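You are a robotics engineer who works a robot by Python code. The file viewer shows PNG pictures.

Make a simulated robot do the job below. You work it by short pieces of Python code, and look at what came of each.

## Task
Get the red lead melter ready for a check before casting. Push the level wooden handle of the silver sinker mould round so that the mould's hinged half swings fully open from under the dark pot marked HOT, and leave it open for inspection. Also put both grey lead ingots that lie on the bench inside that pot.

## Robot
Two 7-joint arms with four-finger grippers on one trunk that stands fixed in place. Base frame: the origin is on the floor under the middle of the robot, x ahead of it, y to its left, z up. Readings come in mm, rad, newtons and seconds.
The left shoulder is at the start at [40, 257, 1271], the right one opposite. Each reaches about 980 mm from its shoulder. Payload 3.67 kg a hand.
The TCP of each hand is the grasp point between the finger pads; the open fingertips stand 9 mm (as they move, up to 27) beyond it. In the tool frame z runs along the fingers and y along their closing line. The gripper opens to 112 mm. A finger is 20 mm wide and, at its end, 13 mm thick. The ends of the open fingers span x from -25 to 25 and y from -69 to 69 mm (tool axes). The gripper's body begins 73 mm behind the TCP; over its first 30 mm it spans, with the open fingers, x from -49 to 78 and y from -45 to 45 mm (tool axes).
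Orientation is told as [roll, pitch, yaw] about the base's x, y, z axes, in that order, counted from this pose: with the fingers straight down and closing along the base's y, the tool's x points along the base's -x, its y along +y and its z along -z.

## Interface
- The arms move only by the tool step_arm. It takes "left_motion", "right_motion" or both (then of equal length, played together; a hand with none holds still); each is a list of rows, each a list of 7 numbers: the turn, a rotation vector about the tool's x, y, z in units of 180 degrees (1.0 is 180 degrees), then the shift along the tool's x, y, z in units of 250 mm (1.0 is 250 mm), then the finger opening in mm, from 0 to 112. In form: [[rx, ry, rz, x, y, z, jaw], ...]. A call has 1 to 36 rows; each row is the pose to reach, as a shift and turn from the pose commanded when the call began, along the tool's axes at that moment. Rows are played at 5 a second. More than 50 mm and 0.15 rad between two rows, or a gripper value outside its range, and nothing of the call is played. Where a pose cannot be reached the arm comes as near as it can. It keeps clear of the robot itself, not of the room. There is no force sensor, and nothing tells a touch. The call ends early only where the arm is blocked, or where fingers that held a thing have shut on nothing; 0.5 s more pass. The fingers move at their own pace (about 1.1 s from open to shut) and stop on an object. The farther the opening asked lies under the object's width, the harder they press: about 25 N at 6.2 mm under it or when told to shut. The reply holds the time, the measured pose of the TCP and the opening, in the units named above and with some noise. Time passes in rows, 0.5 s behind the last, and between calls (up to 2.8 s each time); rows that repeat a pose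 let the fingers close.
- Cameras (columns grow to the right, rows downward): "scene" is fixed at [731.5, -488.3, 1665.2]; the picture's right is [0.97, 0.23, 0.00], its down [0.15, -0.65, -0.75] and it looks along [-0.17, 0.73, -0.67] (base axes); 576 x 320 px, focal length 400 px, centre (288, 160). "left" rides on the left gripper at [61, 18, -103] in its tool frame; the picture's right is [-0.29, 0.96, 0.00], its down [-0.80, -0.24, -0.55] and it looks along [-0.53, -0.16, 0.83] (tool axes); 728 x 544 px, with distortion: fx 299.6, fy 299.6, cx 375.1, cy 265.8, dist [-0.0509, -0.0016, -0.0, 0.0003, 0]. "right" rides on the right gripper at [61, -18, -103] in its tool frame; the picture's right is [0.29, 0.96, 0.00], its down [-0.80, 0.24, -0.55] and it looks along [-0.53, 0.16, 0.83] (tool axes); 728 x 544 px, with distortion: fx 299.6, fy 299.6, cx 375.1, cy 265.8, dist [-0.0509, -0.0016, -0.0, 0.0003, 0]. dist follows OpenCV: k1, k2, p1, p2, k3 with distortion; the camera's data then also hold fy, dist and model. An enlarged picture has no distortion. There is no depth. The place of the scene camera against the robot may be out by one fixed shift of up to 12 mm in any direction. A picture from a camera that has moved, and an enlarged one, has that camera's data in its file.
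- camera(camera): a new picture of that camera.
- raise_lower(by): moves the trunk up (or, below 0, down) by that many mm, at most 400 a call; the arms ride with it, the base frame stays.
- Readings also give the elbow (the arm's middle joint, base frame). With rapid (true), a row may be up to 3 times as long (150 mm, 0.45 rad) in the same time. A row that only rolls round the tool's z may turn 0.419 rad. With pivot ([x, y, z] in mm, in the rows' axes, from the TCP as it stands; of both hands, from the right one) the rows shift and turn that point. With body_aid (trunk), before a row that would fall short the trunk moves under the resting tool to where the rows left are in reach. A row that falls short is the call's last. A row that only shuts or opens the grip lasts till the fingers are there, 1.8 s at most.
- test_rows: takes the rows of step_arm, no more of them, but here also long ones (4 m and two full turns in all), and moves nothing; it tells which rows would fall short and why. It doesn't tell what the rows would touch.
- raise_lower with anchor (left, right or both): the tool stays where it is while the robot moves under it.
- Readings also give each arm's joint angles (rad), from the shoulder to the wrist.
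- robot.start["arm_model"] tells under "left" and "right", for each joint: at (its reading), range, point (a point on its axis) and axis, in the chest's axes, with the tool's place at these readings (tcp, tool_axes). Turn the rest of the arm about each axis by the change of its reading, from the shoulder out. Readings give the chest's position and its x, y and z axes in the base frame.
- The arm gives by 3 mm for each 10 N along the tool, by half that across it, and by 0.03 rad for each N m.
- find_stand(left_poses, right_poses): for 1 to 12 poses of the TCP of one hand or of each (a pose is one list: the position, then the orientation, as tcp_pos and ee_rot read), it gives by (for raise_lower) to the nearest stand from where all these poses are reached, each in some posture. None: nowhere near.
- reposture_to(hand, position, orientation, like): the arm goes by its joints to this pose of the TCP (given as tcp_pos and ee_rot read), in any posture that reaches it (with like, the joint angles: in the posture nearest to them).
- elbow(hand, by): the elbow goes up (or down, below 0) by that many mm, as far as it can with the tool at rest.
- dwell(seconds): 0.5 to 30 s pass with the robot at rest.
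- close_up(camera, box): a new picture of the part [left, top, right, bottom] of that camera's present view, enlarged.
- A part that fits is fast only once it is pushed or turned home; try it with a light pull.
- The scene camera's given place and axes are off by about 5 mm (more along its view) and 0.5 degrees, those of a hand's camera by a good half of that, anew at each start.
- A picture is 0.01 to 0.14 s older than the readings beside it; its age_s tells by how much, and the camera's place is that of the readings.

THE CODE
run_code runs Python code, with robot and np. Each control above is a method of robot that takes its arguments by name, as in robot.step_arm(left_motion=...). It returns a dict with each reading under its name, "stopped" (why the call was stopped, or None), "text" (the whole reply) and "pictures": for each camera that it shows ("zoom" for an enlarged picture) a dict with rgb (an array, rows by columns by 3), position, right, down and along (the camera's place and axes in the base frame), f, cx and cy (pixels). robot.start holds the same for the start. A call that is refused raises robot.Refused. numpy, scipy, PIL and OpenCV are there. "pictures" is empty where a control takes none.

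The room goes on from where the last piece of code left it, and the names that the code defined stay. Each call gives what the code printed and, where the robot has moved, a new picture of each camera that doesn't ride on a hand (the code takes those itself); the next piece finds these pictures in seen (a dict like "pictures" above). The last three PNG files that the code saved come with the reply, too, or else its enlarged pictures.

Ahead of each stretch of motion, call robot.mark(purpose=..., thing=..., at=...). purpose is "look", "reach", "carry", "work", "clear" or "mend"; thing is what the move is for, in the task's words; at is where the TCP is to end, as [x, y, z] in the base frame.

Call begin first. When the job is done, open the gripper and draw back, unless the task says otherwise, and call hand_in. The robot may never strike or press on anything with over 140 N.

Request:
begin()

```text
The code runs in /workdir/runs/start0.
time: 0.0
left_tcp_pos: [457.3, 425.5, 1391.6]
left_ee_rot: [0.0, 0.001, 0.0]
left_grip_width: 111.7
left_joint angles: [-0.075, 2.217, 0.478, 1.634, 2.262, -1.834, 0.344]
left_elbow: [86.7, 527.0, 1490.4]
right_tcp_pos: [429.4, 14.6, 1422.3]
right_ee_rot: [0.001, 0.001, 0.0]
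right_grip_width: 112.0
right_joint angles: [2.124, 0.3, -1.295, 1.478, -1.033, 2.009, -1.765]
right_elbow: [329.6, -333.7, 1460.3]
trunk travel left (down, up): [-392.0, 122.0]
chest position: [3.9, 2.4, 1269.1]
chest axes: [[1.0, -0.0002, -0.0038], [0.0002, 1.0, -0.0017], [0.0038, 0.0017, 1.0]]
at 0 s; pictures: scene
```

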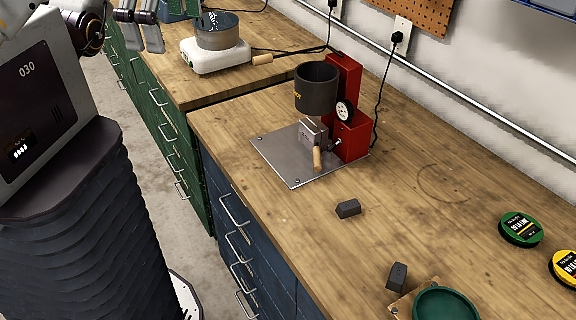

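```python
from PIL import Image
import cv2, json
print(robot.start.keys())
print(robot.start['arm_model'])
p=robot.start['pictures']['scene']
print({k:v for k,v in p.items() if k!='rgb'})
def save(p,name):
    Image.fromarray(p['rgb']).save(name)
z1=robot.close_up(camera='scene',box=[240,40,400,200])
print(z1['text'])
z1p=z1['pictures']['zoom'];save(z1p,'z1.png'); print(z1p['rgb'].shape,{k:v for k,v in z1p.items() if k!='rgb'})
L0=robot.camera(camera='left')['pictures']['left'];save(L0,'L0.png')
R0=robot.camera(camera='right')['pictures']['right'];save(R0,'R0.png')
print({k:v for k,v in L0.items() if k!='rgb'});print({k:v for k,v in R0.items() if k!='rgb'})
```

```text
dict_keys(['stopped', 'text', 'time', 'left_tcp_pos', 'left_ee_rot', 'left_grip_width', 'left_joint angles', 'left_elbow', 'right_tcp_pos', 'right_ee_rot', 'right_grip_width', 'right_joint angles', 'right_elbow', 'trunk travel left (down, up)', 'chest position', 'chest axes', 'pictures', 'arm_model'])
{'left': {'at': [-0.07435, 2.21587, 0.47752, 1.63293, 2.26264, -1.83382, 0.34313], 'range': [[-1.15192, 2.96706], [-0.40143, 2.56563], [-2.56563, 2.56563], [0.03491, 2.51327], [-2.86234, 2.86234], [-2.00713, 2.00713], [-3.00197, 3.00197]], 'point': [[35.1, 178.9, 1.4], [35.1, 254.4, 1.5], [39.6, 338.5, 64.9], [79.5, 526.0, 222.5], [198.7, 509.5, 276.5], [445.2, 421.0, 348.6], [445.6, 421.1, 293.6]], 'axis': [[0.0, -1.0, -0.0017], [0.9975, 0.0001, -0.0704], [-0.0423, -0.7981, -0.601], [0.4084, 0.5352, -0.7394], [-0.9074, 0.3258, -0.2654], [-0.3367, -0.9416, -0.0047], [-0.0068, -0.0025, 1.0]], 'slides': [False, False, False, False, False, False, False], 'tcp': [446.7, 421.6, 127.1], 'tool_axes': [[-1.0, 0.0003, -0.0068], [0.0003, 1.0, 0.0025], [0.0068, 0.0025, -1.0]]}, 'right': {'at': [2.12459, 0.30055, -1.29486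, 1.47864, -1.03393, 2.00957, -1.76418], 'range': [[-1.15192, 2.96706], [-0.40143, 2.56563], [-2.56563, 2.56563], [0.03491, 2.51327], [-2.86234, 2.86234], [-2.00713, 2.00713], [-3.00197, 3.00197]], 'point': [[35.1, -183.2, 0.7], [35.1, -258.7, 0.6], [120.6, -290.0, 53.9], [323.2, -333.3, 190.5], [370.9, -232.2, 260.4], [417.5, 8.9, 376.7], [417.9, 9.0, 321.7]], 'axis': [[0.0, -1.0, -0.0017], [0.5291, 0.0014, -0.8486], [0.8105, -0.2968, 0.5049], [-0.5775, -0.2616, 0.7733], [0.1716, 0.8872, 0.4283], [-0.9812, 0.1927, -0.0062], [0.0068, 0.0026, -1.0]], 'slides': [False, False, False, False, False, False, False], 'tcp': [419.0, 9.4, 155.2], 'tool_axes': [[-1.0, 0.0005, -0.0068], [0.0005, 1.0, 0.0026], [0.0068, 0.0026, -1.0]]}}
{'position': array([ 731.5, -488.3, 1665.2]), 'right': array([0.9726, 0.2325, 0.    ]), 'down': array([ 0.1549, -0.6481, -0.7457]), 'along': array([-0.1734,  0.7252, -0.6663]), 'f': 399.7, 'cx': 288.0, 'cy': 160.0, 'age_s': 0.111}
2.00 times; it has an f, cx and cy of its own
(320, 576, 3) {'position': array([ 731.5, -488.3, 1665.2]), 'right': array([0.9726, 0.2325, 0.    ]), 'down': array([ 0.1549, -0.6481, -0.7457]), 'along': array([-0.1734,  0.7252, -0.6663]), 'f': 799.3, 'cx': 224.0, 'cy': 240.0, 'age_s': 0.111}
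{'position': array([ 396. ,  444.8, 1495.6]), 'right': array([ 0.2882,  0.9576, -0.0015]), 'down': array([ 0.7974, -0.2392,  0.5541]), 'along': array([ 0.5302, -0.1609, -0.8324]), 'f': 299.6, 'cx': 375.1, 'cy': 265.8, 'fy': 299.6, 'dist': array([-0.0509, -0.0016, -0.    ,  0.0003,  0.    ]), 'model': 'radial', 'age_s': 0.027}
{'position': array([ 368.8,   -4.5, 1525.4]), 'right': array([-0.2882,  0.9576,  0.001 ]), 'down': array([0.7972, 0.2394, 0.5542]), 'along': array([ 0.5305,  0.1605, -0.8324]), 'f': 299.6, 'cx': 375.1, 'cy': 265.8, 'fy': 299.6, 'dist': array([-0.0509, -0.0016, -0.    ,  0.0003,  0.    ]), 'model': 'radial', 'age_s': 0.026}
at 0 s; pictures: z1.png, L0.png, R0.png
```

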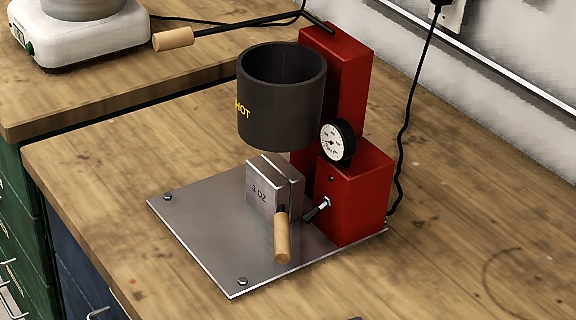

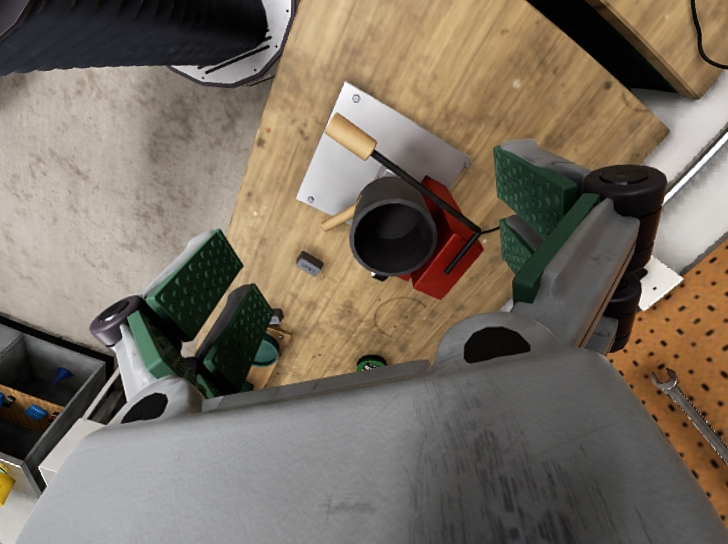

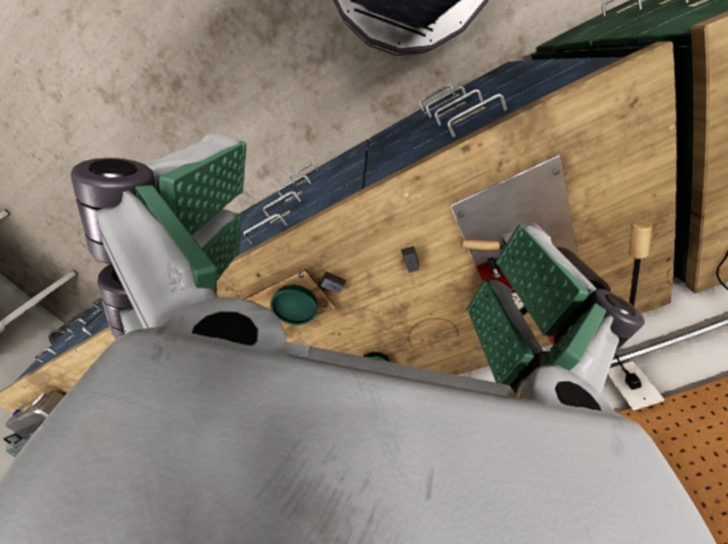

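```python
def zoom(cam,box,name,scale=1):
    p=robot.close_up(camera=cam,box=box)['pictures']['zoom']
    im=Image.fromarray(p['rgb'])
    if scale!=1:
        im=im.resize((int(im.width*scale),int(im.height*scale)),Image.BICUBIC)
        p=dict(p); p['f']*=scale; p['cx']=p['cx']*scale; p['cy']=p['cy']*scale; p['rgb']=np.array(im)
        if 'fy' in p: p['fy']*=scale
    im.save(name)
    print(name,p['rgb'].shape,{k:v for k,v in p.items() if k!='rgb'})
    return p
S1=zoom('scene',[270,110,378,190],'S1.png',2)
L1=zoom('left',[290,130,490,310],'L1.png',1.5)
R1=zoom('right',[440,190,600,310],'R1.png',1.5)
```

```text
S1.png (640, 1152, 3) {'position': array([ 731.5, -488.3, 1665.2]), 'right': array([0.9726, 0.2325, 0.    ]), 'down': array([ 0.1549, -0.6481, -0.7457]), 'along': array([-0.1734,  0.7252, -0.6663]), 'f': 3197.4, 'cx': 288.0, 'cy': 400.0, 'age_s': 0.111}
L1.png (814, 1092, 3) {'position': array([ 396. ,  444.8, 1495.6]), 'right': array([ 0.2882,  0.9576, -0.0015]), 'down': array([ 0.7974, -0.2392,  0.5541]), 'along': array([ 0.5302, -0.1609, -0.8324]), 'f': 1332.9, 'cx': 477.90000000000003, 'cy': 615.45, 'age_s': 0.027}
R1.png (814, 1092, 3) {'position': array([ 368.8,   -4.5, 1525.4]), 'right': array([-0.2882,  0.9576,  0.001 ]), 'down': array([0.7972, 0.2394, 0.5542]), 'along': array([ 0.5305,  0.1605, -0.8324]), 'f': 1948.3500000000001, 'cx': -423.0, 'cy': 513.9000000000001, 'age_s': 0.026}
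at 0 s; pictures: S1.png, L1.png, R1.png
```

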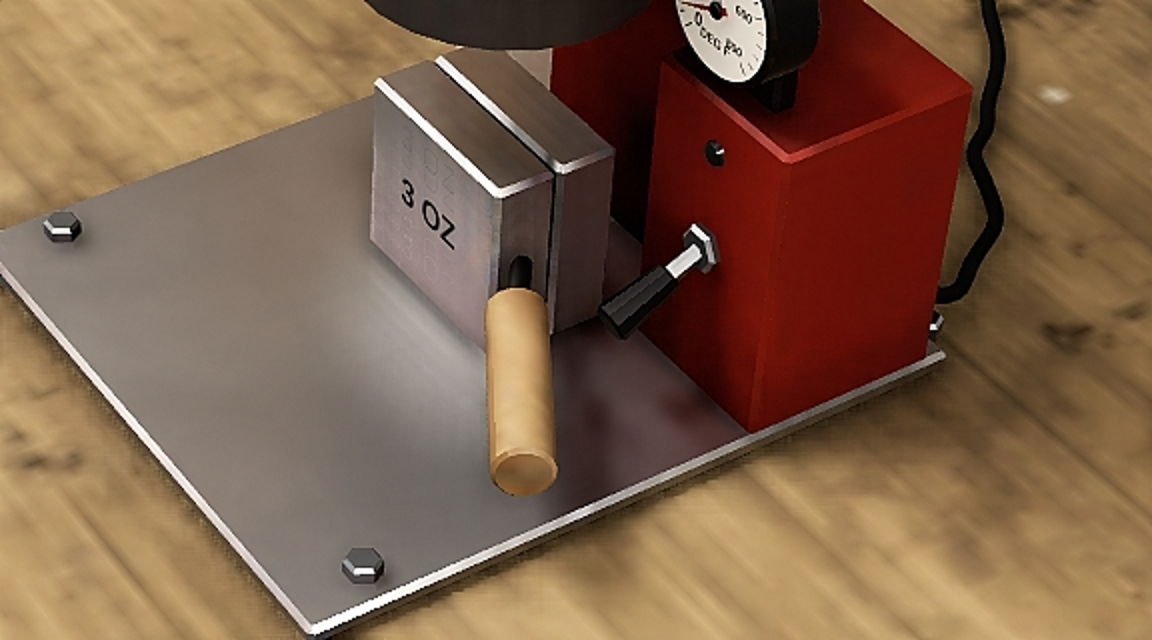

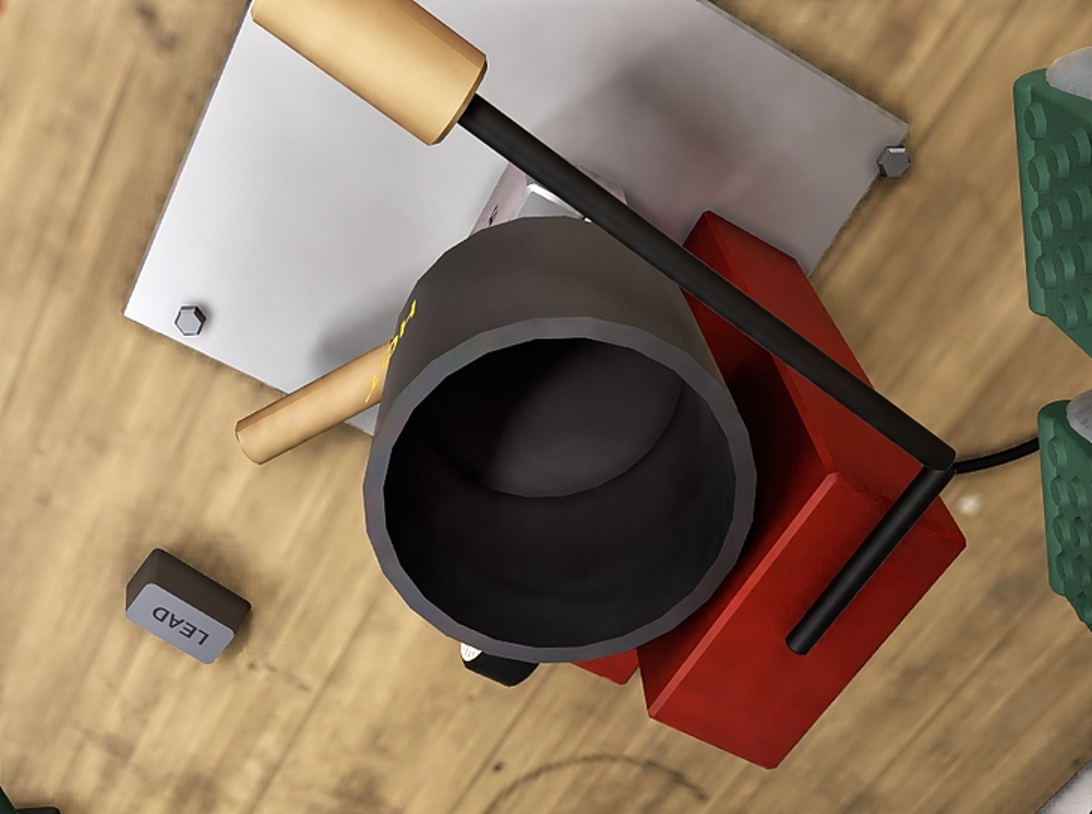

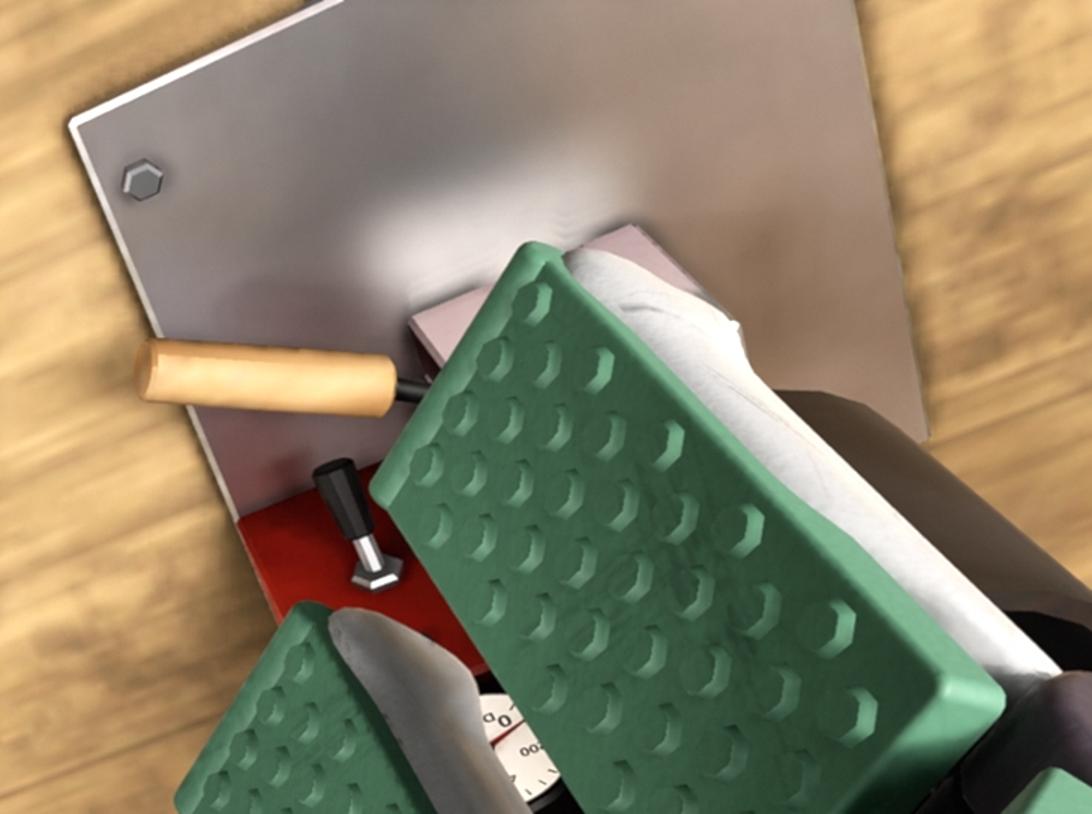

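```python
def ray(p,u,v):
    if 'dist' in p and p.get('dist') is not None:
        K=np.array([[p['f'],0,p['cx']],[0,p.get('fy',p['f']),p['cy']],[0,0,1]])
        x,y=cv2.undistortPoints(np.array([[[u,v]]],float),K,np.array(p['dist'],float))[0,0]
    else:
        x=(u-p['cx'])/p['f'];y=(v-p['cy'])/p['f']
    d=np.array(p['right'])*x+np.array(p['down'])*y+np.array(p['along'])
    return np.array(p['position'],float),d/np.linalg.norm(d)
def tri(*obs):
    A=np.zeros((3,3));b=np.zeros(3);rs=[]
    for p,u,v in obs:
        o,d=ray(p,u,v);M=np.eye(3)-np.outer(d,d);A+=M;b+=M@o;rs.append((o,M))
    X=np.linalg.solve(A,b)
    return X.round(1),[round(float(np.linalg.norm(M@(X-o))),1) for o,M in rs]
def onz(p,u,v,z):
    o,d=ray(p,u,v);return (o+d*(z-o[2])/d[2]).round(1)
def proj(p,X):
    d=np.array(X,float)-p['position']
    x=d@p['right'];y=d@p['down'];z=d@p['along']
    x/=z;y/=z
    if p.get('dist') is not None:
        k1,k2,p1,p2,k3=p['dist'];r2=x*x+y*y;s=1+k1*r2+k2*r2*r2
        x,y=x*s+2*p1*x*y+p2*(r2+2*x*x),y*s+p1*(r2+2*y*y)+2*p2*x*y
    return np.array([p['cx']+p['f']*x,p['cy']+p['f']*y])
print('bolt',tri((S1,362,560),(L1,188,319),(R1,143,180)))
print('corner',tri((S1,312,628),(L1,124,314),(R1,72,124)))
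print('handle end',tri((S1,524,472),(L1,246,443),(R1,146,370)))
print('handle start',tri((S1,516,300),(R1,392,387)))
print('switch tip',tri((S1,614,325),(R1,334,467)))
print('switch base',tri((S1,701,249),(R1,377,573)))
print('red corner',tri((S1,751,432),(R1,238,521)))
S2=zoom('scene',[310,180,454,320],'S2.png',2)
R2=zoom('right',[270,220,440,330],'R2.png',1.5)
S3=zoom('scene',[240,30,384,130],'S3.png',2)
```

```text
bolt (array([574.7, 255.3, 915.3]), [4.3, 3.4, 2.6])
corner (array([565. , 226.1, 909.9]), [3.7, 2.8, 2.5])
handle end (array([624.6, 269.8, 953.4]), [4.6, 3.8, 3.2])
handle start (array([609. , 360.9, 946.7]), [1.8, 1.8])
switch tip (array([644.4, 358.8, 944.4]), [1.3, 1.3])
switch base (array([669.9, 382.4, 964.7]), [1.1, 1.1])
red corner (array([695.9, 360.6, 903.8]), [1.0, 1.0])
S2.png (640, 1152, 3) {'position': array([ 731.5, -488.3, 1665.2]), 'right': array([0.9726, 0.2325, 0.    ]), 'down': array([ 0.1549, -0.6481, -0.7457]), 'along': array([-0.1734,  0.7252, -0.6663]), 'f': 1827.0, 'cx': 146.2, 'cy': -91.4, 'age_s': 0.111}
R2.png (814, 1092, 3) {'position': array([ 368.8,   -4.5, 1525.4]), 'right': array([-0.2882,  0.9576,  0.001 ]), 'down': array([0.7972, 0.2394, 0.5542]), 'along': array([ 0.5305,  0.1605, -0.8324]), 'f': 1909.3500000000001, 'cx': 676.05, 'cy': 347.54999999999995, 'age_s': 0.026}
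S3.png (640, 1152, 3) {'position': array([ 731.5, -488.3, 1665.2]), 'right': array([0.9726, 0.2325, 0.    ]), 'down': array([ 0.1549, -0.6481, -0.7457]), 'along': array([-0.1734,  0.7252, -0.6663]), 'f': 2557.8, 'cx': 422.4, 'cy': 832.0, 'age_s': 0.111}
at 0 s; pictures: S2.png, R2.png, S3.png
```

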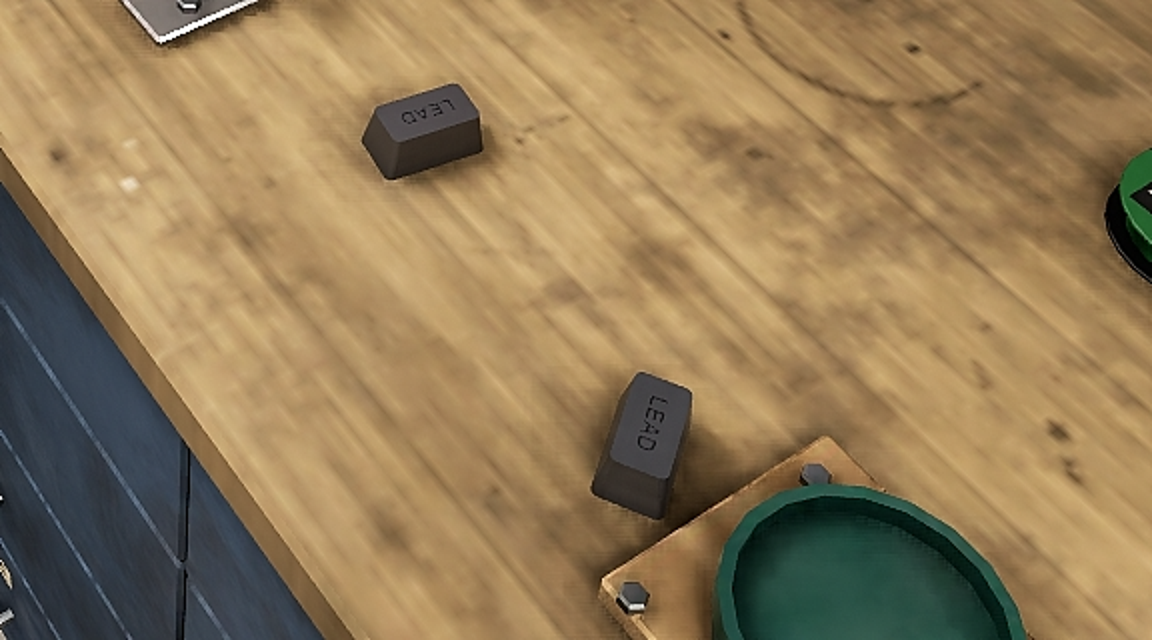

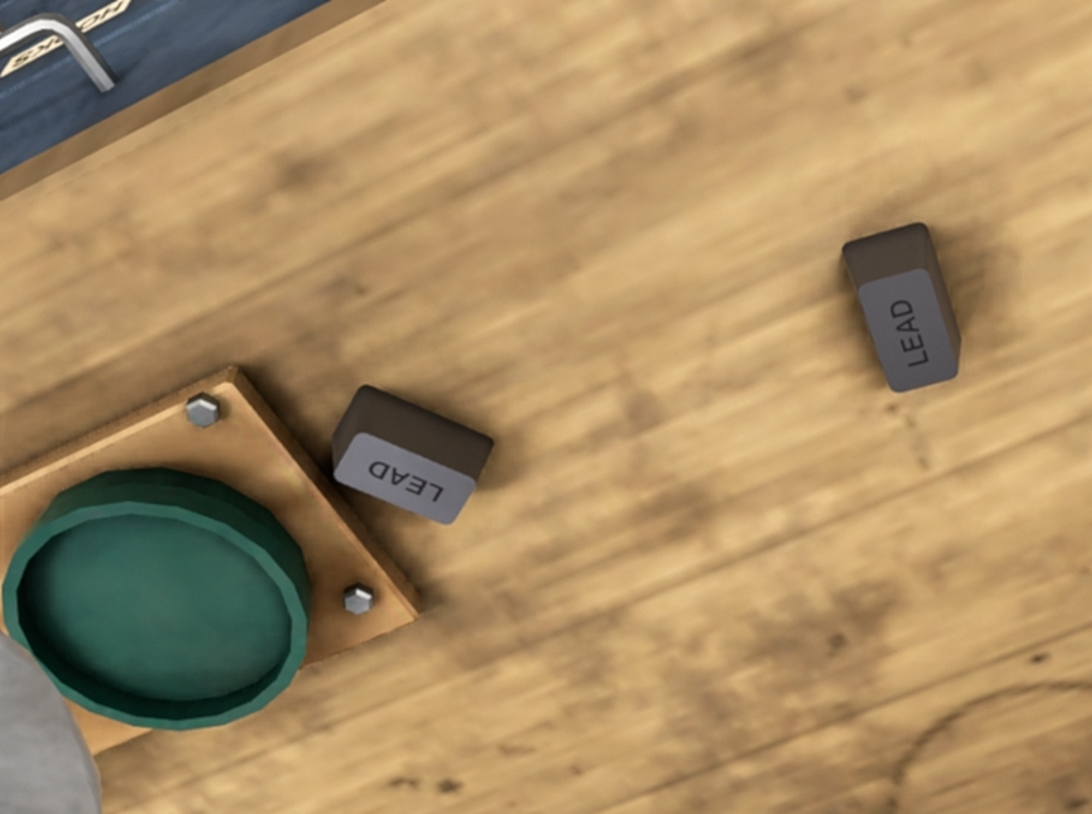

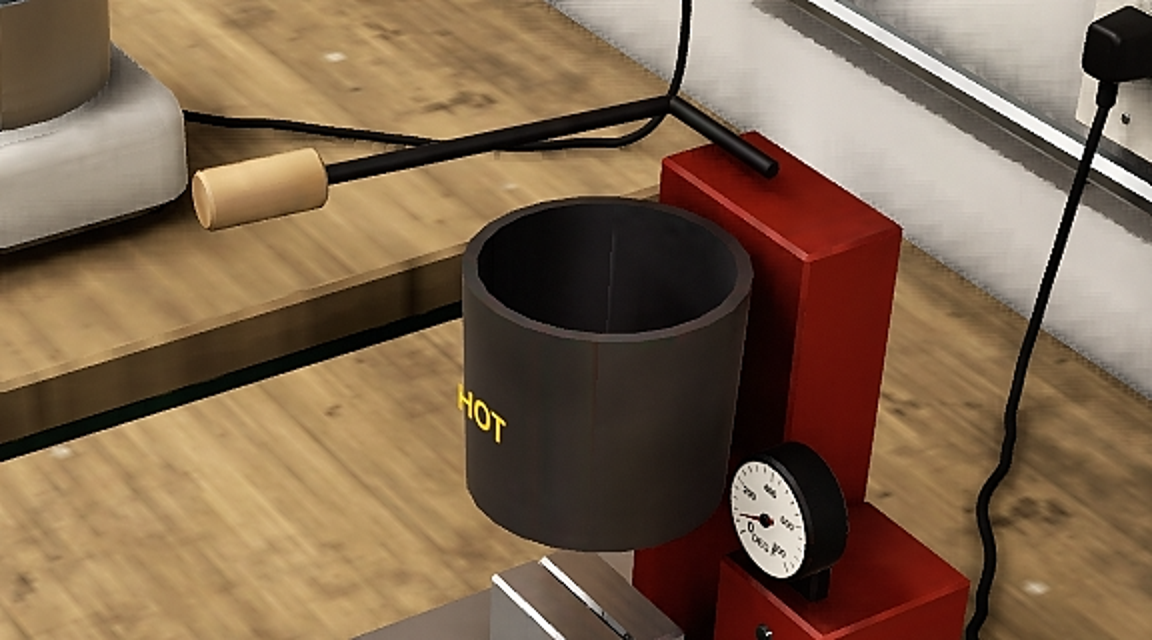

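```python
S4=zoom('scene',[270,105,366,158],'S4.png',2)
L2=zoom('left',[330,120,450,210],'L2.png',1.5)
L3=zoom('left',[260,70,500,250],'L3.png',1.5)
```

```text
S4.png (640, 1152, 3) {'position': array([ 731.5, -488.3, 1665.2]), 'right': array([0.9726, 0.2325, 0.    ]), 'down': array([ 0.1549, -0.6481, -0.7457]), 'along': array([-0.1734,  0.7252, -0.6663]), 'f': 4796.0, 'cx': 216.0, 'cy': 662.0, 'age_s': 0.111}
L2.png (814, 1092, 3) {'position': array([ 396. ,  444.8, 1495.6]), 'right': array([ 0.2882,  0.9576, -0.0015]), 'down': array([ 0.7974, -0.2392,  0.5541]), 'along': array([ 0.5302, -0.1609, -0.8324]), 'f': 2644.6499999999996, 'cx': 412.04999999999995, 'cy': 1307.6999999999998, 'age_s': 0.027}
L3.png (814, 1092, 3) {'position': array([ 396. ,  444.8, 1495.6]), 'right': array([ 0.2882,  0.9576, -0.0015]), 'down': array([ 0.7974, -0.2392,  0.5541]), 'along': array([ 0.5302, -0.1609, -0.8324]), 'f': 1306.65, 'cx': 523.6500000000001, 'cy': 883.0500000000001, 'age_s': 0.027}
at 0 s; pictures: S4.png, L2.png, L3.png
```

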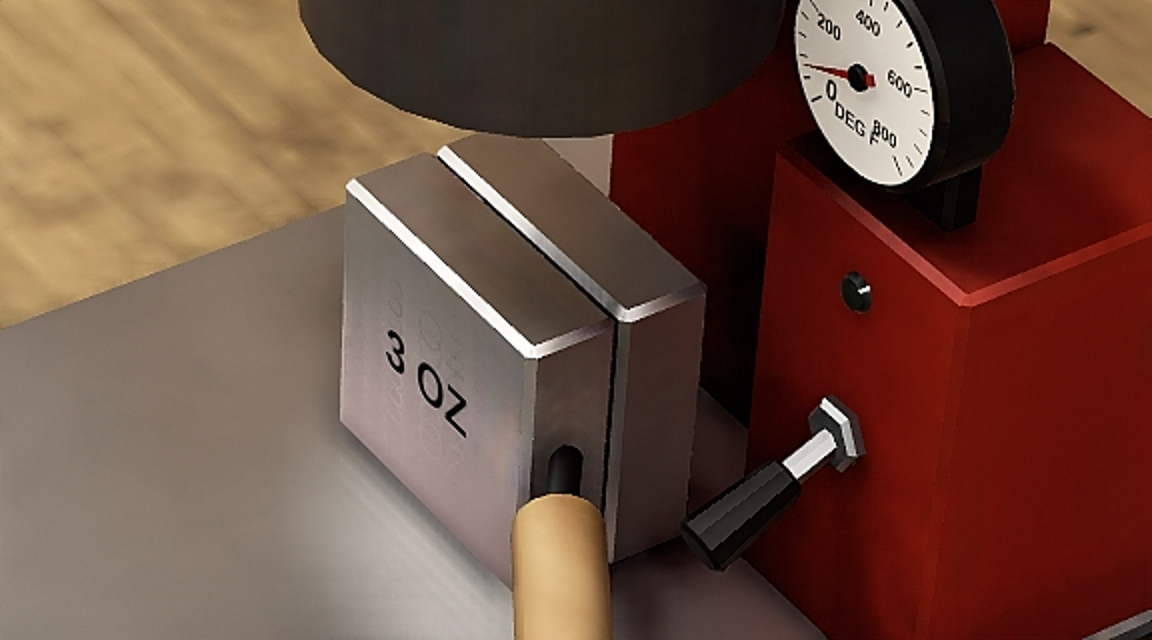

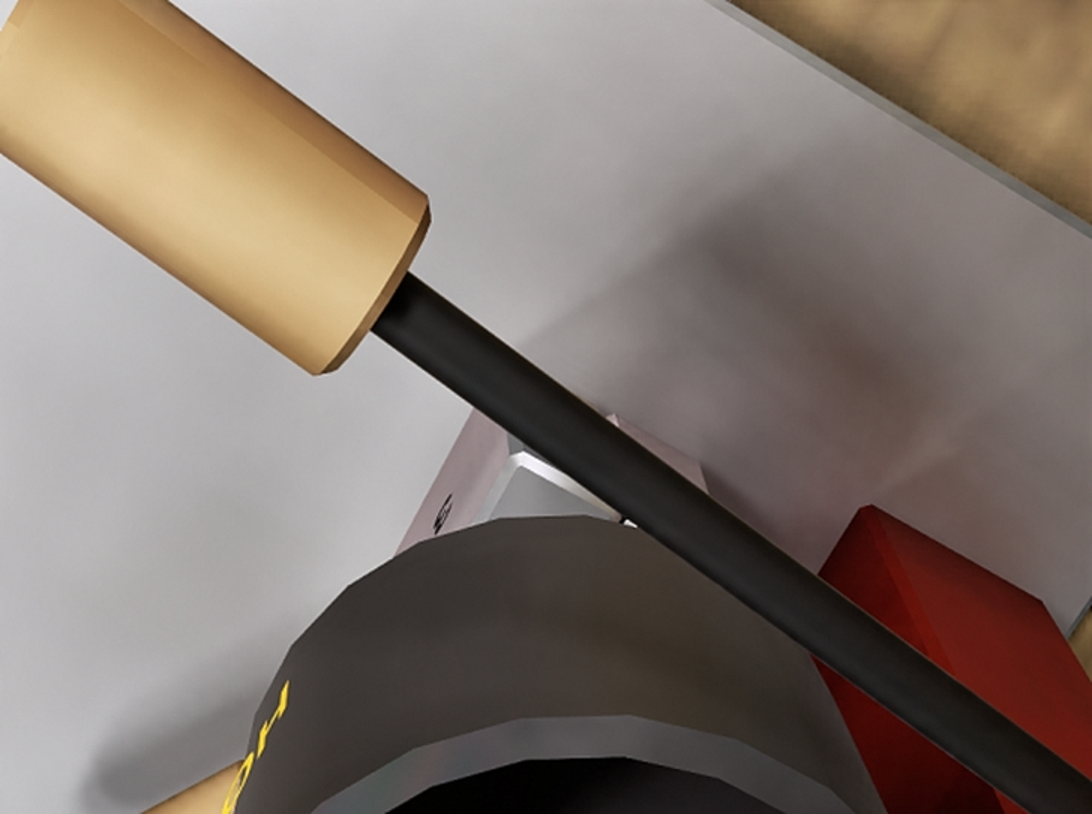

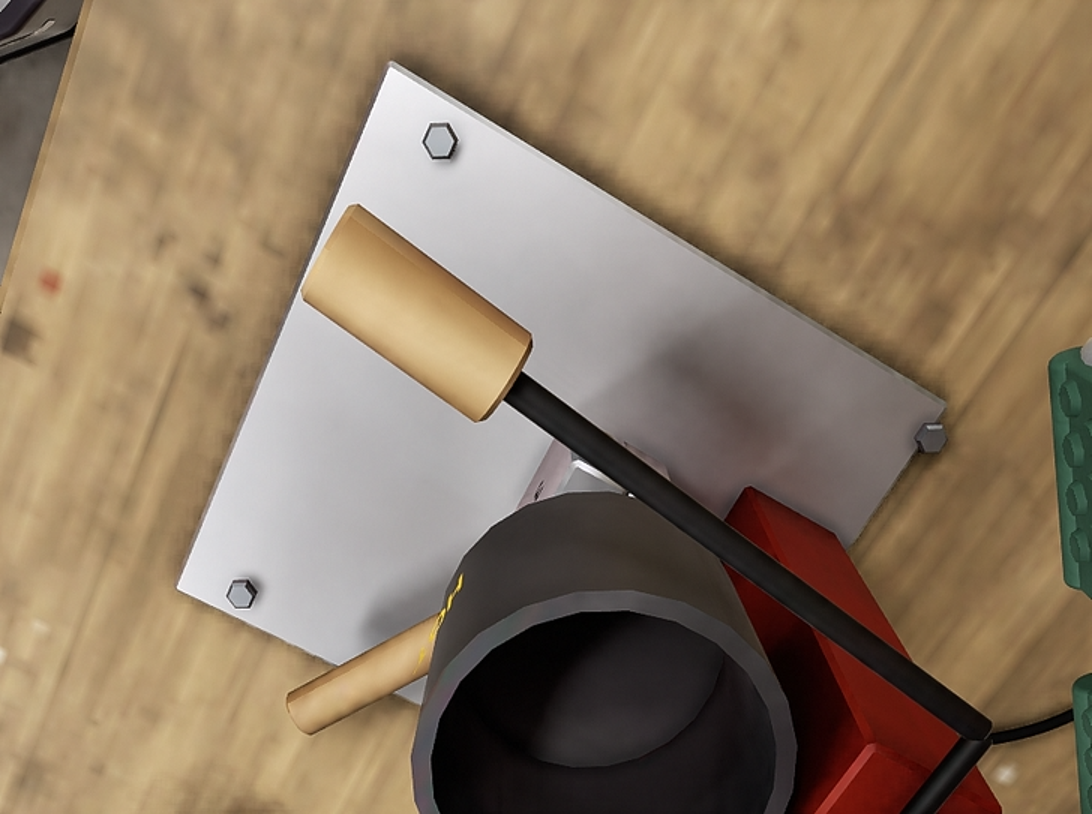

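```python
from scipy.optimize import least_squares
from scipy.spatial.transform import Rotation as Rot
obs={
'boltA':[('S',S1,362,560),('L',L1,188,319),('R',R1,143,180)],
'boltB':[('S',S1,62,221),('L',L3,439,141),('R',R0,556.5,171.5)],
'cornerA':[('S',S1,312,628),('L',L1,125,314),('R',R1,73,124)],
'cornerB':[('S',z1p,146.5,201),('L',L3,391,64),('R',R0,561,156)],
'hend':[('S',S1,524,472),('L',L1,246,443),('R',R1,144,370)],
'colFL':[('S',S3,663,160),('L',L1,834,474)],
'colBR':[('S',S3,900,229),('L',L1,773,767)],
'colFR':[('S',S3,806,259),('L',L1,650,715)],
'levbend':[('S',S3,672,102),('L',L1,946,463)],
'levend':[('S',S3,772,170),('L',L1,797,645)],
'ing1':[('S',S2,427,111),('R',R2,908,331),('L',L1,180,625)],
'ing2':[('S',S2,651,425),('R',R2,405,479)],
'wb1':[('S',S2,633,594),('R',R2,202,411)],
'wb2':[('S',S2,816,473),('R',R2,358,602)],
'spot':[('S',S2,912,48),('R',R2,1038,658),('L',L1,498,767)],
'swbase':[('S',S1,701,249),('R',R1,377,573)],
'redc':[('S',S1,751,432),('R',R1,238,521)],
'mouldFL':[('S',S4,351,182),('L',L2,520,461)],
}
def corr(p,c):
    q=dict(p);Rm=Rot.from_rotvec(c[3:]).as_matrix()
    q['position']=np.array(p['position'])+c[:3]
    for k in('right','down','along'):q[k]=Rm@np.array(p[k])
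    return q
names=list(obs)
X0=np.array([tri(*[o[1:] for o in obs[n]])[0] for n in names])
def res(x):
    C=dict(zip('SLR',x[:18].reshape(3,6)));X=x[18:].reshape(-1,3);r=[]
    for n,Xi in zip(names,X):
        for c,p,u,v in obs[n]:
            r+=list((proj(corr(p,C[c]),Xi)-[u,v])/ (2.0 if p['f']>1000 else 1.0))
    r+=list(C['S'][:3]/7)+list(C['S'][3:]/0.007)
    for c in 'LR': r+=list(C[c][:3]/2.5)+list(C[c][3:]/0.004)
    return np.array(r)
s=least_squares(res,np.r_[np.zeros(18),X0.ravel()])
C=dict(zip('SLR',s.x[:18].reshape(3,6)));print({k:v.round(4) for k,v in C.items()}, np.abs(s.fun).max(), s.cost)
P=dict(zip(names,s.x[18:].reshape(-1,3)))
for n in names:print(n,P[n].round(1))
cS=lambda p:corr(p,C['S']);cL=lambda p:corr(p,C['L']);cR=lambda p:corr(p,C['R'])
zt=P['mouldFL'][2]
for n,uv in dict(FL=(351,182),FR=(532,351),splitL=(436,156),splitR=(616,319),BR=(702,284)).items():print(n,onz(cS(S4),*uv,zt))
print('hstart',tri((cS(S1),516,305),(cR(R1),392,387)))
print('lever handle end',tri((cS(S3),203,200),(cL(L3),330,250)), tri((cS(S3),318,176),(cL(L3),508,380)))
```

```text
{'S': array([ 7.00552e+01,  2.58350e+01, -3.29811e+01, -1.67000e-02,
        8.44000e-02,  4.80000e-03]), 'L': array([-0.0932, -4.2483,  3.615 ,  0.0125, -0.0157,  0.0149]), 'R': array([-8.8425,  0.9532,  0.5917, -0.0149, -0.0187, -0.0304])} 19.079822654646932 1010.9708307681107
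boltA [588.4 250.5 902.3]
boltB [437.8 403.7 906.4]
cornerA [578.  221.4 898. ]
cornerB [407.4 393.3 900.7]
hend [640.8 264.7 937.3]
colFL [ 622.4  499.9 1128.8]
colBR [ 729.7  460.1 1129.5]
colFR [ 694.8  423.3 1132.2]
levbend [ 621.5  531.5 1139.3]
levend [ 673.7  476.9 1140.6]
ing1 [737.5 181.1 913. ]
ing2 [850.1   3.8 927.5]
wb1 [844.  -77.2 924.8]
wb2 [918.7  -4.7 927.2]
spot [970.7 325.  831.8]
swbase [683.6 366.4 955.5]
redc [705.  337.2 902.5]
mouldFL [557.3 425.9 965.8]
FL [558.  426.7 965.8]
FR [612.6 368.8 965.8]
splitL [575.9 439.3 965.8]
splitR [629.2 382.7 965.8]
BR [646.3 398.  965.8]
hstart (array([622.7, 347.2, 937.7]), [2.1, 2.1])
lever handle end (array([ 446.7,  393.1, 1159.1]), [14.4, 14.4]) (array([ 486.6,  424.4, 1153.1]), [12.8, 12.8])
at 0 s; pictures: none, as the robot has not moved
```

```python
obs['spot']=[('S',S2,724,35),('R',R2,1038,658),('L',L1,498,767)]
names=list(obs)
X0=np.array([tri(*[o[1:] for o in obs[n]])[0] for n in names])
s=least_squares(res,np.r_[np.zeros(18),X0.ravel()],loss='soft_l1')
C=dict(zip('SLR',s.x[:18].reshape(3,6)));print({k:v.round(4) for k,v in C.items()}, np.abs(s.fun).max(), s.cost)
P=dict(zip(names,s.x[18:].reshape(-1,3)))
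for n in names:print(n,P[n].round(1),[(proj(corr(p,C[c]),P[n])-[u,v]).round(1).tolist() for c,p,u,v in obs[n]])
zt=P['mouldFL'][2]
for n,uv in dict(FL=(351,182),FR=(532,351),splitL=(436,156),splitR=(616,319),BR=(702,284)).items():print(n,onz(cS(S4),*uv,zt))
print('hstart',tri((cS(S1),516,305),(cR(R1),392,387)))
print('lever handle end',tri((cS(S3),203,200),(cL(L3),330,250)), tri((cS(S3),318,176),(cL(L3),508,380)))
```

```text
{'S': array([-6.5055e+00,  1.6736e+00, -4.4300e+00,  3.0000e-04, -1.7000e-03,
        1.1000e-03]), 'L': array([7.827e-01, 8.878e-01, 6.192e-01, 1.400e-03, 1.600e-03, 7.000e-04]), 'R': array([-1.3940e-01, -1.1493e+00, -1.2380e-01, -3.7000e-03, -1.1000e-03,
        3.0000e-04])} 1.2733136685850468 5.295482917313512
boltA [573.4 254.2 913.9] [[-0.7, 0.4], [0.5, 1.4], [0.4, -0.1]]
boltB [425.8 402.4 915. ] [[-0.5, 0.4], [0.1, 0.5], [0.8, 0.3]]
cornerA [563.6 225.3 908.3] [[0.7, 0.3], [-0.9, -0.2], [0.6, -0.0]]
cornerB [396.4 392.6 907.4] [[0.4, -0.6], [0.1, -0.3], [-1.3, -0.5]]
hend [623.3 268.6 952.1] [[-0.8, -0.1], [1.1, 1.1], [-0.3, -0.3]]
colFL [ 593.9  491.8 1158.9] [[-0.4, 0.3], [0.2, 0.3]]
colBR [ 695.9  456.8 1158.8] [[0.1, -0.1], [-0.1, -0.1]]
colFR [ 662.5  422.9 1159.5] [[0.5, -0.3], [-0.3, -0.4]]
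levbend [ 592.1  519.8 1171.3] [[-0.7, 0.4], [0.3, 0.5]]
levend [ 641.2  471.4 1170.4] [[-0.6, 0.4], [0.3, 0.4]]
ing1 [718.7 188.6 927.1] [[-0.4, 0.2], [-0.2, 1.3], [-0.2, -1.4]]
ing2 [842.8  23.2 924.7] [[0.7, -0.6], [-0.3, -0.7]]
wb1 [838.6 -59.3 918.3] [[-0.4, 0.3], [0.2, 0.4]]
wb2 [916.8  18.7 919.3] [[-0.2, 0.2], [0.1, 0.2]]
spot [878.9 312.8 900.4] [[-0.2, 0.1], [-0.2, 0.5], [0.0, -0.5]]
swbase [665.1 373.  970.9] [[0.3, -0.4], [-0.2, -0.5]]
redc [690.9 351.4 910.9] [[0.3, -0.4], [-0.2, -0.5]]
mouldFL [540.9 423.5 984.8] [[1.2, -0.3], [-0.6, -0.7]]
FL [540.6 423.4 984.8]
FR [594.6 369.5 984.8]
splitL [558.2 438.5 984.8]
splitR [611.2 385.7 984.8]
BR [628.3 403.5 984.8]
hstart (array([605.6, 352.6, 950.7]), [0.1, 0.1])
lever handle end (array([ 425.9,  391. , 1171.6]), [0.3, 0.3]) (array([ 464.5,  421.3, 1171.5]), [0.0, 0.0])
at 0 s; pictures: none, as the robot has not moved
```

```python
# ingots
for nm,z,pts in [('ing1 top',926,[(858,283),(926,267),(959,376),(892,394)]),('ing2 top',925,[(357,431),(479,480),(452,526),(331,477)]),
                 ('ing1 bot',900.5,[(841,243),(925,220)]),('ing2 bot',900.5,[(364,383),(496,439)]),('wood top',914,[(236,366),(422,614)])]:
    Q=np.array([onz(cR(R2),u,v,z) for u,v in pts]);print(nm,Q.tolist(),Q.mean(0).round(1))
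    for i in range(len(Q)):
        d=Q[(i+1)%len(Q)]-Q[i];print('   ',np.linalg.norm(d).round(1),np.degrees(np.arctan2(d[1],d[0])).round(1))
for nm,z,pts in [('ing1 top',926,[(374,106),(456,82),(481,116),(398,143)]),('ing2 top',925,[(638,371),(693,389),(667,481),(608,459)]),
                 ('ing1 bot',900.5,[(360,141),(389,181),(484,151)]),('ing2 bot',900.5,[(590,493),(661,521)]),('wood top',914,[(600,578),(824,436)])]:
    Q=np.array([onz(cS(S2),u,v,z) for u,v in pts]);print('S',nm,Q.tolist(),Q.mean(0).round(1))
    for i in range(len(Q)):
        d=Q[(i+1)%len(Q)]-Q[i];print('   ',np.linalg.norm(d).round(1),np.degrees(np.arctan2(d[1],d[0])).round(1))
def circ(Q):
    A=np.c_[2*Q[:,0],2*Q[:,1],np.ones(len(Q))];b=(Q[:,:2]**2).sum(1);s=np.linalg.lstsq(A,b,rcond=None)[0]
    return np.round([s[0],s[1],np.sqrt(s[2]+s[0]**2+s[1]**2)],1)
inL=[(384,490),(396,438),(434,388),(487,353),(540,339),(593,338),(680,376),(714,412),(737,497),(724,543),(650,622),(550,648),(455,619),(392,546)]
inS=[(477,266),(500,232),(550,211),(608,205),(670,213),(720,236),(738,268),(715,305),(660,328),(600,333),(540,323),(495,298)]
for z in (1135,1140,1145,1150,1155):
    print(z,circ(np.array([onz(cL(L1),u,v,z) for u,v in inL])),circ(np.array([onz(cS(S3),u,v,z) for u,v in inS])))
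botL=[(430,445),(470,482),(520,496),(560,496),(610,481),(650,450),(675,410)]
botS=[(467,487),(490,520),(540,544),(596,551),(650,545),(700,524),(722,500)]
for z in (1030,1040,1050,1060):
    print(z,circ(np.array([onz(cL(L1),u,v,z) for u,v in botL])),circ(np.array([onz(cS(S3),u,v,z) for u,v in botS])))
S5=zoom('scene',[80,0,240,89],'S5.png',2)
R3=zoom('right',[560,200,728,420],'R3.png',1)
```

```text
ing1 top [[704.4, 163.8, 926.0], [690.6, 185.3, 926.0], [732.4, 214.6, 926.0], [747.6, 193.2, 926.0]] [718.8 189.2 926. ]
    25.5 122.7
    51.0 35.0
    26.2 -54.6
    52.3 -145.8
ing2 top [[825.3, 0.4, 925.0], [834.8, 51.5, 925.0], [860.8, 46.6, 925.0], [850.4, -4.9, 925.0]] [842.8  23.4 925. ]
    52.0 79.5
    26.5 -10.7
    52.5 -101.4
    25.7 168.1
ing1 bot [[703.7, 158.8, 900.5], [685.1, 185.6, 900.5]] [694.4 172.2 900.5]
    32.6 124.8
    32.6 -55.2
ing2 bot [[819.8, -1.4, 900.5], [831.4, 55.5, 900.5]] [825.6  27.  900.5]
    58.1 78.5
    58.1 -101.5
wood top [[816.6, -50.6, 914.0], [920.2, 46.2, 914.0]] [868.4  -2.2 914. ]
    141.8 43.1
    141.8 -136.9
S ing1 top [[690.7, 186.8, 926.0], [731.7, 214.7, 926.0], [747.4, 193.1, 926.0], [706.7, 163.7, 926.0]] [719.1 189.6 926. ]
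    49.6 34.2
    26.7 -54.0
    50.2 -144.2
    28.1 124.7
S ing2 top [[835.5, 50.7, 925.0], [860.9, 46.7, 925.0], [850.4, -4.9, 925.0], [824.1, 0.1, 925.0]] [842.7  23.2 925. ]
    25.7 -8.9
    52.7 -101.5
    26.8 169.2
    51.9 77.3
S ing1 bot [[685.7, 182.9, 900.5], [705.0, 158.6, 900.5], [752.4, 191.6, 900.5]] [714.4 177.7 900.5]
    31.0 -51.5
    57.8 34.8
    67.3 -172.6
S ing2 bot [[820.2, -3.5, 900.5], [852.4, -10.2, 900.5]] [836.3  -6.8 900.5]
    32.9 -11.8
    32.9 168.2
S wood top [[825.1, -52.5, 914.0], [922.5, 43.1, 914.0]] [873.8  -4.7 914. ]
    136.5 44.5
    136.5 -135.5
1135 [593.6 412.6  54.1] [581.1 441.8  52.8]
1140 [590.9 413.   53.3] [582.5 433.   52.3]
1145 [588.2 413.5  52.6] [583.9 424.2  51.8]
1150 [585.4 414.   51.8] [585.2 415.4  51.3]
1155 [582.7 414.4  51.1] [586.6 406.5  50.8]
1030 [596.1 411.3  52.4] [579.5 445.9  57.2]
1040 [591.8 412.1  51.3] [581.8 431.1  56.3]
1050 [587.5 412.8  50.2] [584.1 416.4  55.4]
1060 [583.3 413.5  49. ] [586.5 401.5  54.5]
S5.png (640, 1152, 3) {'position': array([ 731.5, -488.3, 1665.2]), 'right': array([0.9726, 0.2325, 0.    ]), 'down': array([ 0.1549, -0.6481, -0.7457]), 'along': array([-0.1734,  0.7252, -0.6663]), 'f': 2874.0, 'cx': 1496.4, 'cy': 1150.6, 'age_s': 0.111}
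R3.png (543, 728, 3) {'position': array([ 368.8,   -4.5, 1525.4]), 'right': array([-0.2882,  0.9576,  0.001 ]), 'down': array([0.7972, 0.2394, 0.5542]), 'along': array([ 0.5305,  0.1605, -0.8324]), 'f': 659.9, 'cx': -282.3, 'cy': 159.5, 'age_s': 0.026}
at 0 s; pictures: S5.png, R3.png
```

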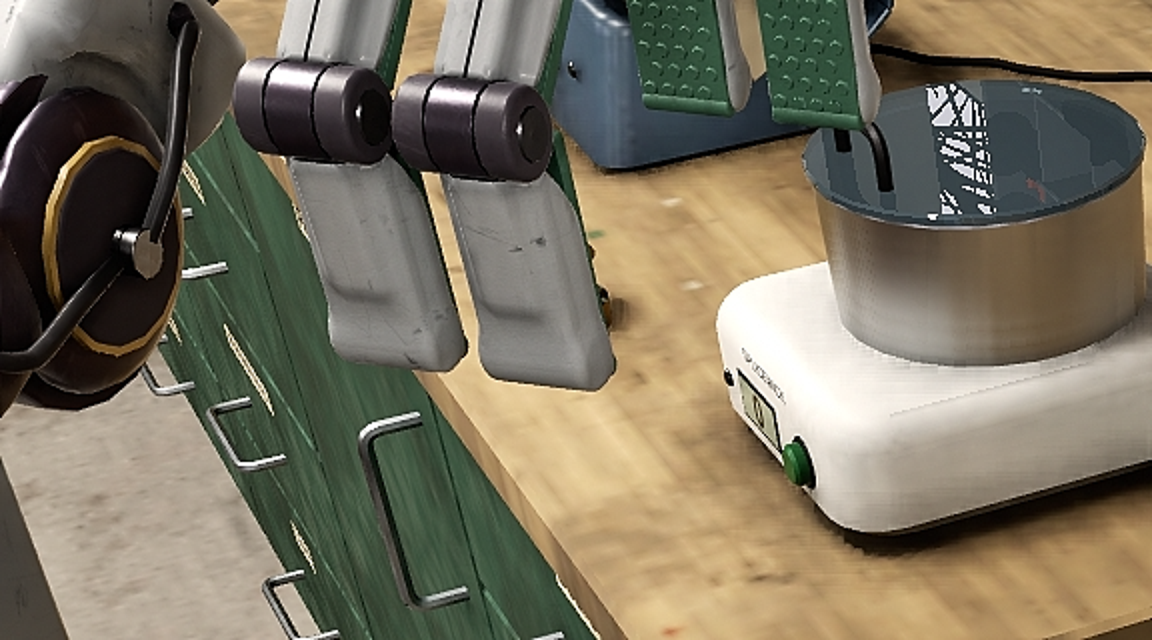

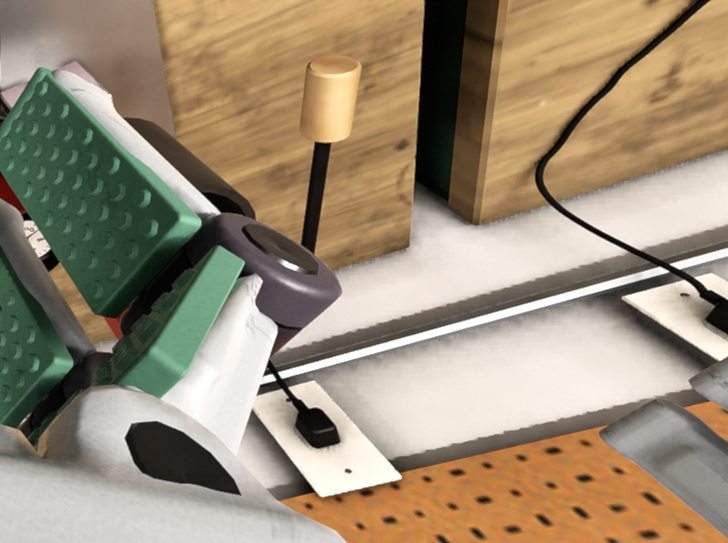

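```python
R_0=np.diag([-1.,1,-1])
def rpy2R(r): return Rot.from_euler('xyz',r).as_matrix()@R_0
def R2rpy(R): return Rot.from_matrix(R@R_0.T).as_euler('xyz')
st=robot.start
def totool(p,pos,R,mx=1,my=1):
    q=dict(p);M=np.diag([mx,my,1.])@R.T
    q['position']=M@(np.array(p['position'])-pos)
    for k in('right','down','along'):q[k]=M@np.array(p[k])
    return q
pr=np.array(st['right_tcp_pos']);Rr=rpy2R(st['right_ee_rot'])
pl=np.array(st['left_tcp_pos']);Rl=rpy2R(st['left_ee_rot'])
print('knuckle',tri((totool(R0,pr,Rr,1,-1),114,167),(totool(R0,pr,Rr),621,311),(totool(cS(S5),pr,Rr,-1,-1),530,136)))
print('knuckle',tri((totool(R0,pr,Rr,1,-1),114,167),(totool(R0,pr,Rr),621,311)))
print('base pivot',tri((totool(R0,pr,Rr,1,-1),225,328),(totool(R0,pr,Rr),578,394)))
print('pad tip corner',tri((totool(R0,pr,Rr,1,-1),245,143),(totool(R0,pr,Rr),519,226)))
print('pad base corner',tri((totool(R0,pr,Rr,1,-1),177,182),(totool(R0,pr,Rr),578,291)))
T=totool(cS(S5),pr,Rr,-1,-1)
def onx(p,u,v,x):
    o,d=ray(p,u,v);return (o+d*(x-o[0])/d[0]).round(1)
for uv in [(600,388),(614,370),(590,250),(577,205),(560,320),(535,215)]:print(uv,onx(T,*uv,25))
T=totool(R0,pr,Rr,1,-1)
for uv in [(73,170),(154,172),(114,158),(114,182)]:print(uv,onx(T,*uv,27))
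for uv in [(207,136),(233,135),(160,157),(200,141),(97,210),(130,325),(285,335),(160,320)]:print(uv,onx(T,*uv,25))
def toolR(yaw,lean=0,leandir=None):
    # yaw deg about z; lean deg: fingers point toward heading leandir
    R=Rot.from_euler('z',yaw,degrees=True).as_matrix()@R_0
    if leandir is None: leandir=yaw
    a=np.radians(leandir);ax=np.array([np.sin(a),-np.cos(a),0])
    return Rot.from_rotvec(ax*np.radians(lean)).as_matrix()@R
print(toolR(0,30)[:,2])
for hand in('left','right'):
  for yaw in(-11.5,78.5,-101.5):
    for lean in (0,10,20,25,30,35,40):
        r=robot.find_stand(**{hand+'_poses':[[843,23,925]+list(R2rpy(toolR(yaw,lean,-11.5)))]})
        print(hand,yaw,lean,r.get('by'),end=' | ')
    print()
print(r)
```

```text
knuckle (array([ 24.9,  70.6, -38.4]), [2.7, 0.9, 2.9])
knuckle (array([ 25. ,  72.2, -35.6]), [1.3, 1.3])
base pivot (array([ 24.2,  31. , -72. ]), [0.2, 0.2])
pad tip corner (array([22.8, 61. , 19.3]), [0.4, 0.4])
pad base corner (array([ 22.9,  61.3, -28.4]), [0.3, 0.3])
(600, 388) [25.  70.6  6.5]
(614, 370) [25.  64.7  5.8]
(590, 250) [ 25.   64.  -16.9]
(577, 205) [ 25.   65.  -25.6]
(560, 320) [ 25.   78.4 -10.3]
(535, 215) [ 25.   78.7 -29.6]
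(73, 170) [ 27.   75.8 -42.6]
(154, 172) [ 27.   63.5 -33.9]
(114, 158) [ 27.   74.4 -31.9]
(114, 182) [ 27.   66.4 -43.3]
(207, 136) [25.  71.1  9.4]
(233, 135) [25.  65.7 19.2]
(160, 157) [ 25.   70.6 -19.7]
(200, 141) [25.  70.1  2.1]
(97, 210) [ 25.   63.9 -51.9]
(130, 325) [ 25.   42.  -75.8]
(285, 335) [ 25.   22.3 -71.9]
(160, 320) [ 25.   39.2 -74. ]
[ 0.5        0.        -0.8660254]
left -11.5 0 None | left -11.5 10 None | left -11.5 20 None | left -11.5 25 None | left -11.5 30 None | left -11.5 35 -100.0 | left -11.5 40 -100.0 | 
left 78.5 0 None | left 78.5 10 None | left 78.5 20 None | left 78.5 25 None | left 78.5 30 None | left 78.5 35 -100.0 | left 78.5 40 -100.0 | 
left -101.5 0 None | left -101.5 10 None | left -101.5 20 None | left -101.5 25 None | left -101.5 30 None | left -101.5 35 -100.0 | left -101.5 40 -100.0 | 
right -11.5 0 None | right -11.5 10 None | right -11.5 20 None | right -11.5 25 None | right -11.5 30 None | right -11.5 35 None | right -11.5 40 None | 
right 78.5 0 None | right 78.5 10 None | right 78.5 20 None | right 78.5 25 None | right 78.5 30 None | right 78.5 35 None | right 78.5 40 None | 
right -101.5 0 None | right -101.5 10 None | right -101.5 20 None | right -101.5 25 None | right -101.5 30 None | right -101.5 35 None | right -101.5 40 None | 
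{'stopped': None, 'text': 'by: None', 'by': None, 'pictures': {}}
at 0 s; pictures: scene
```

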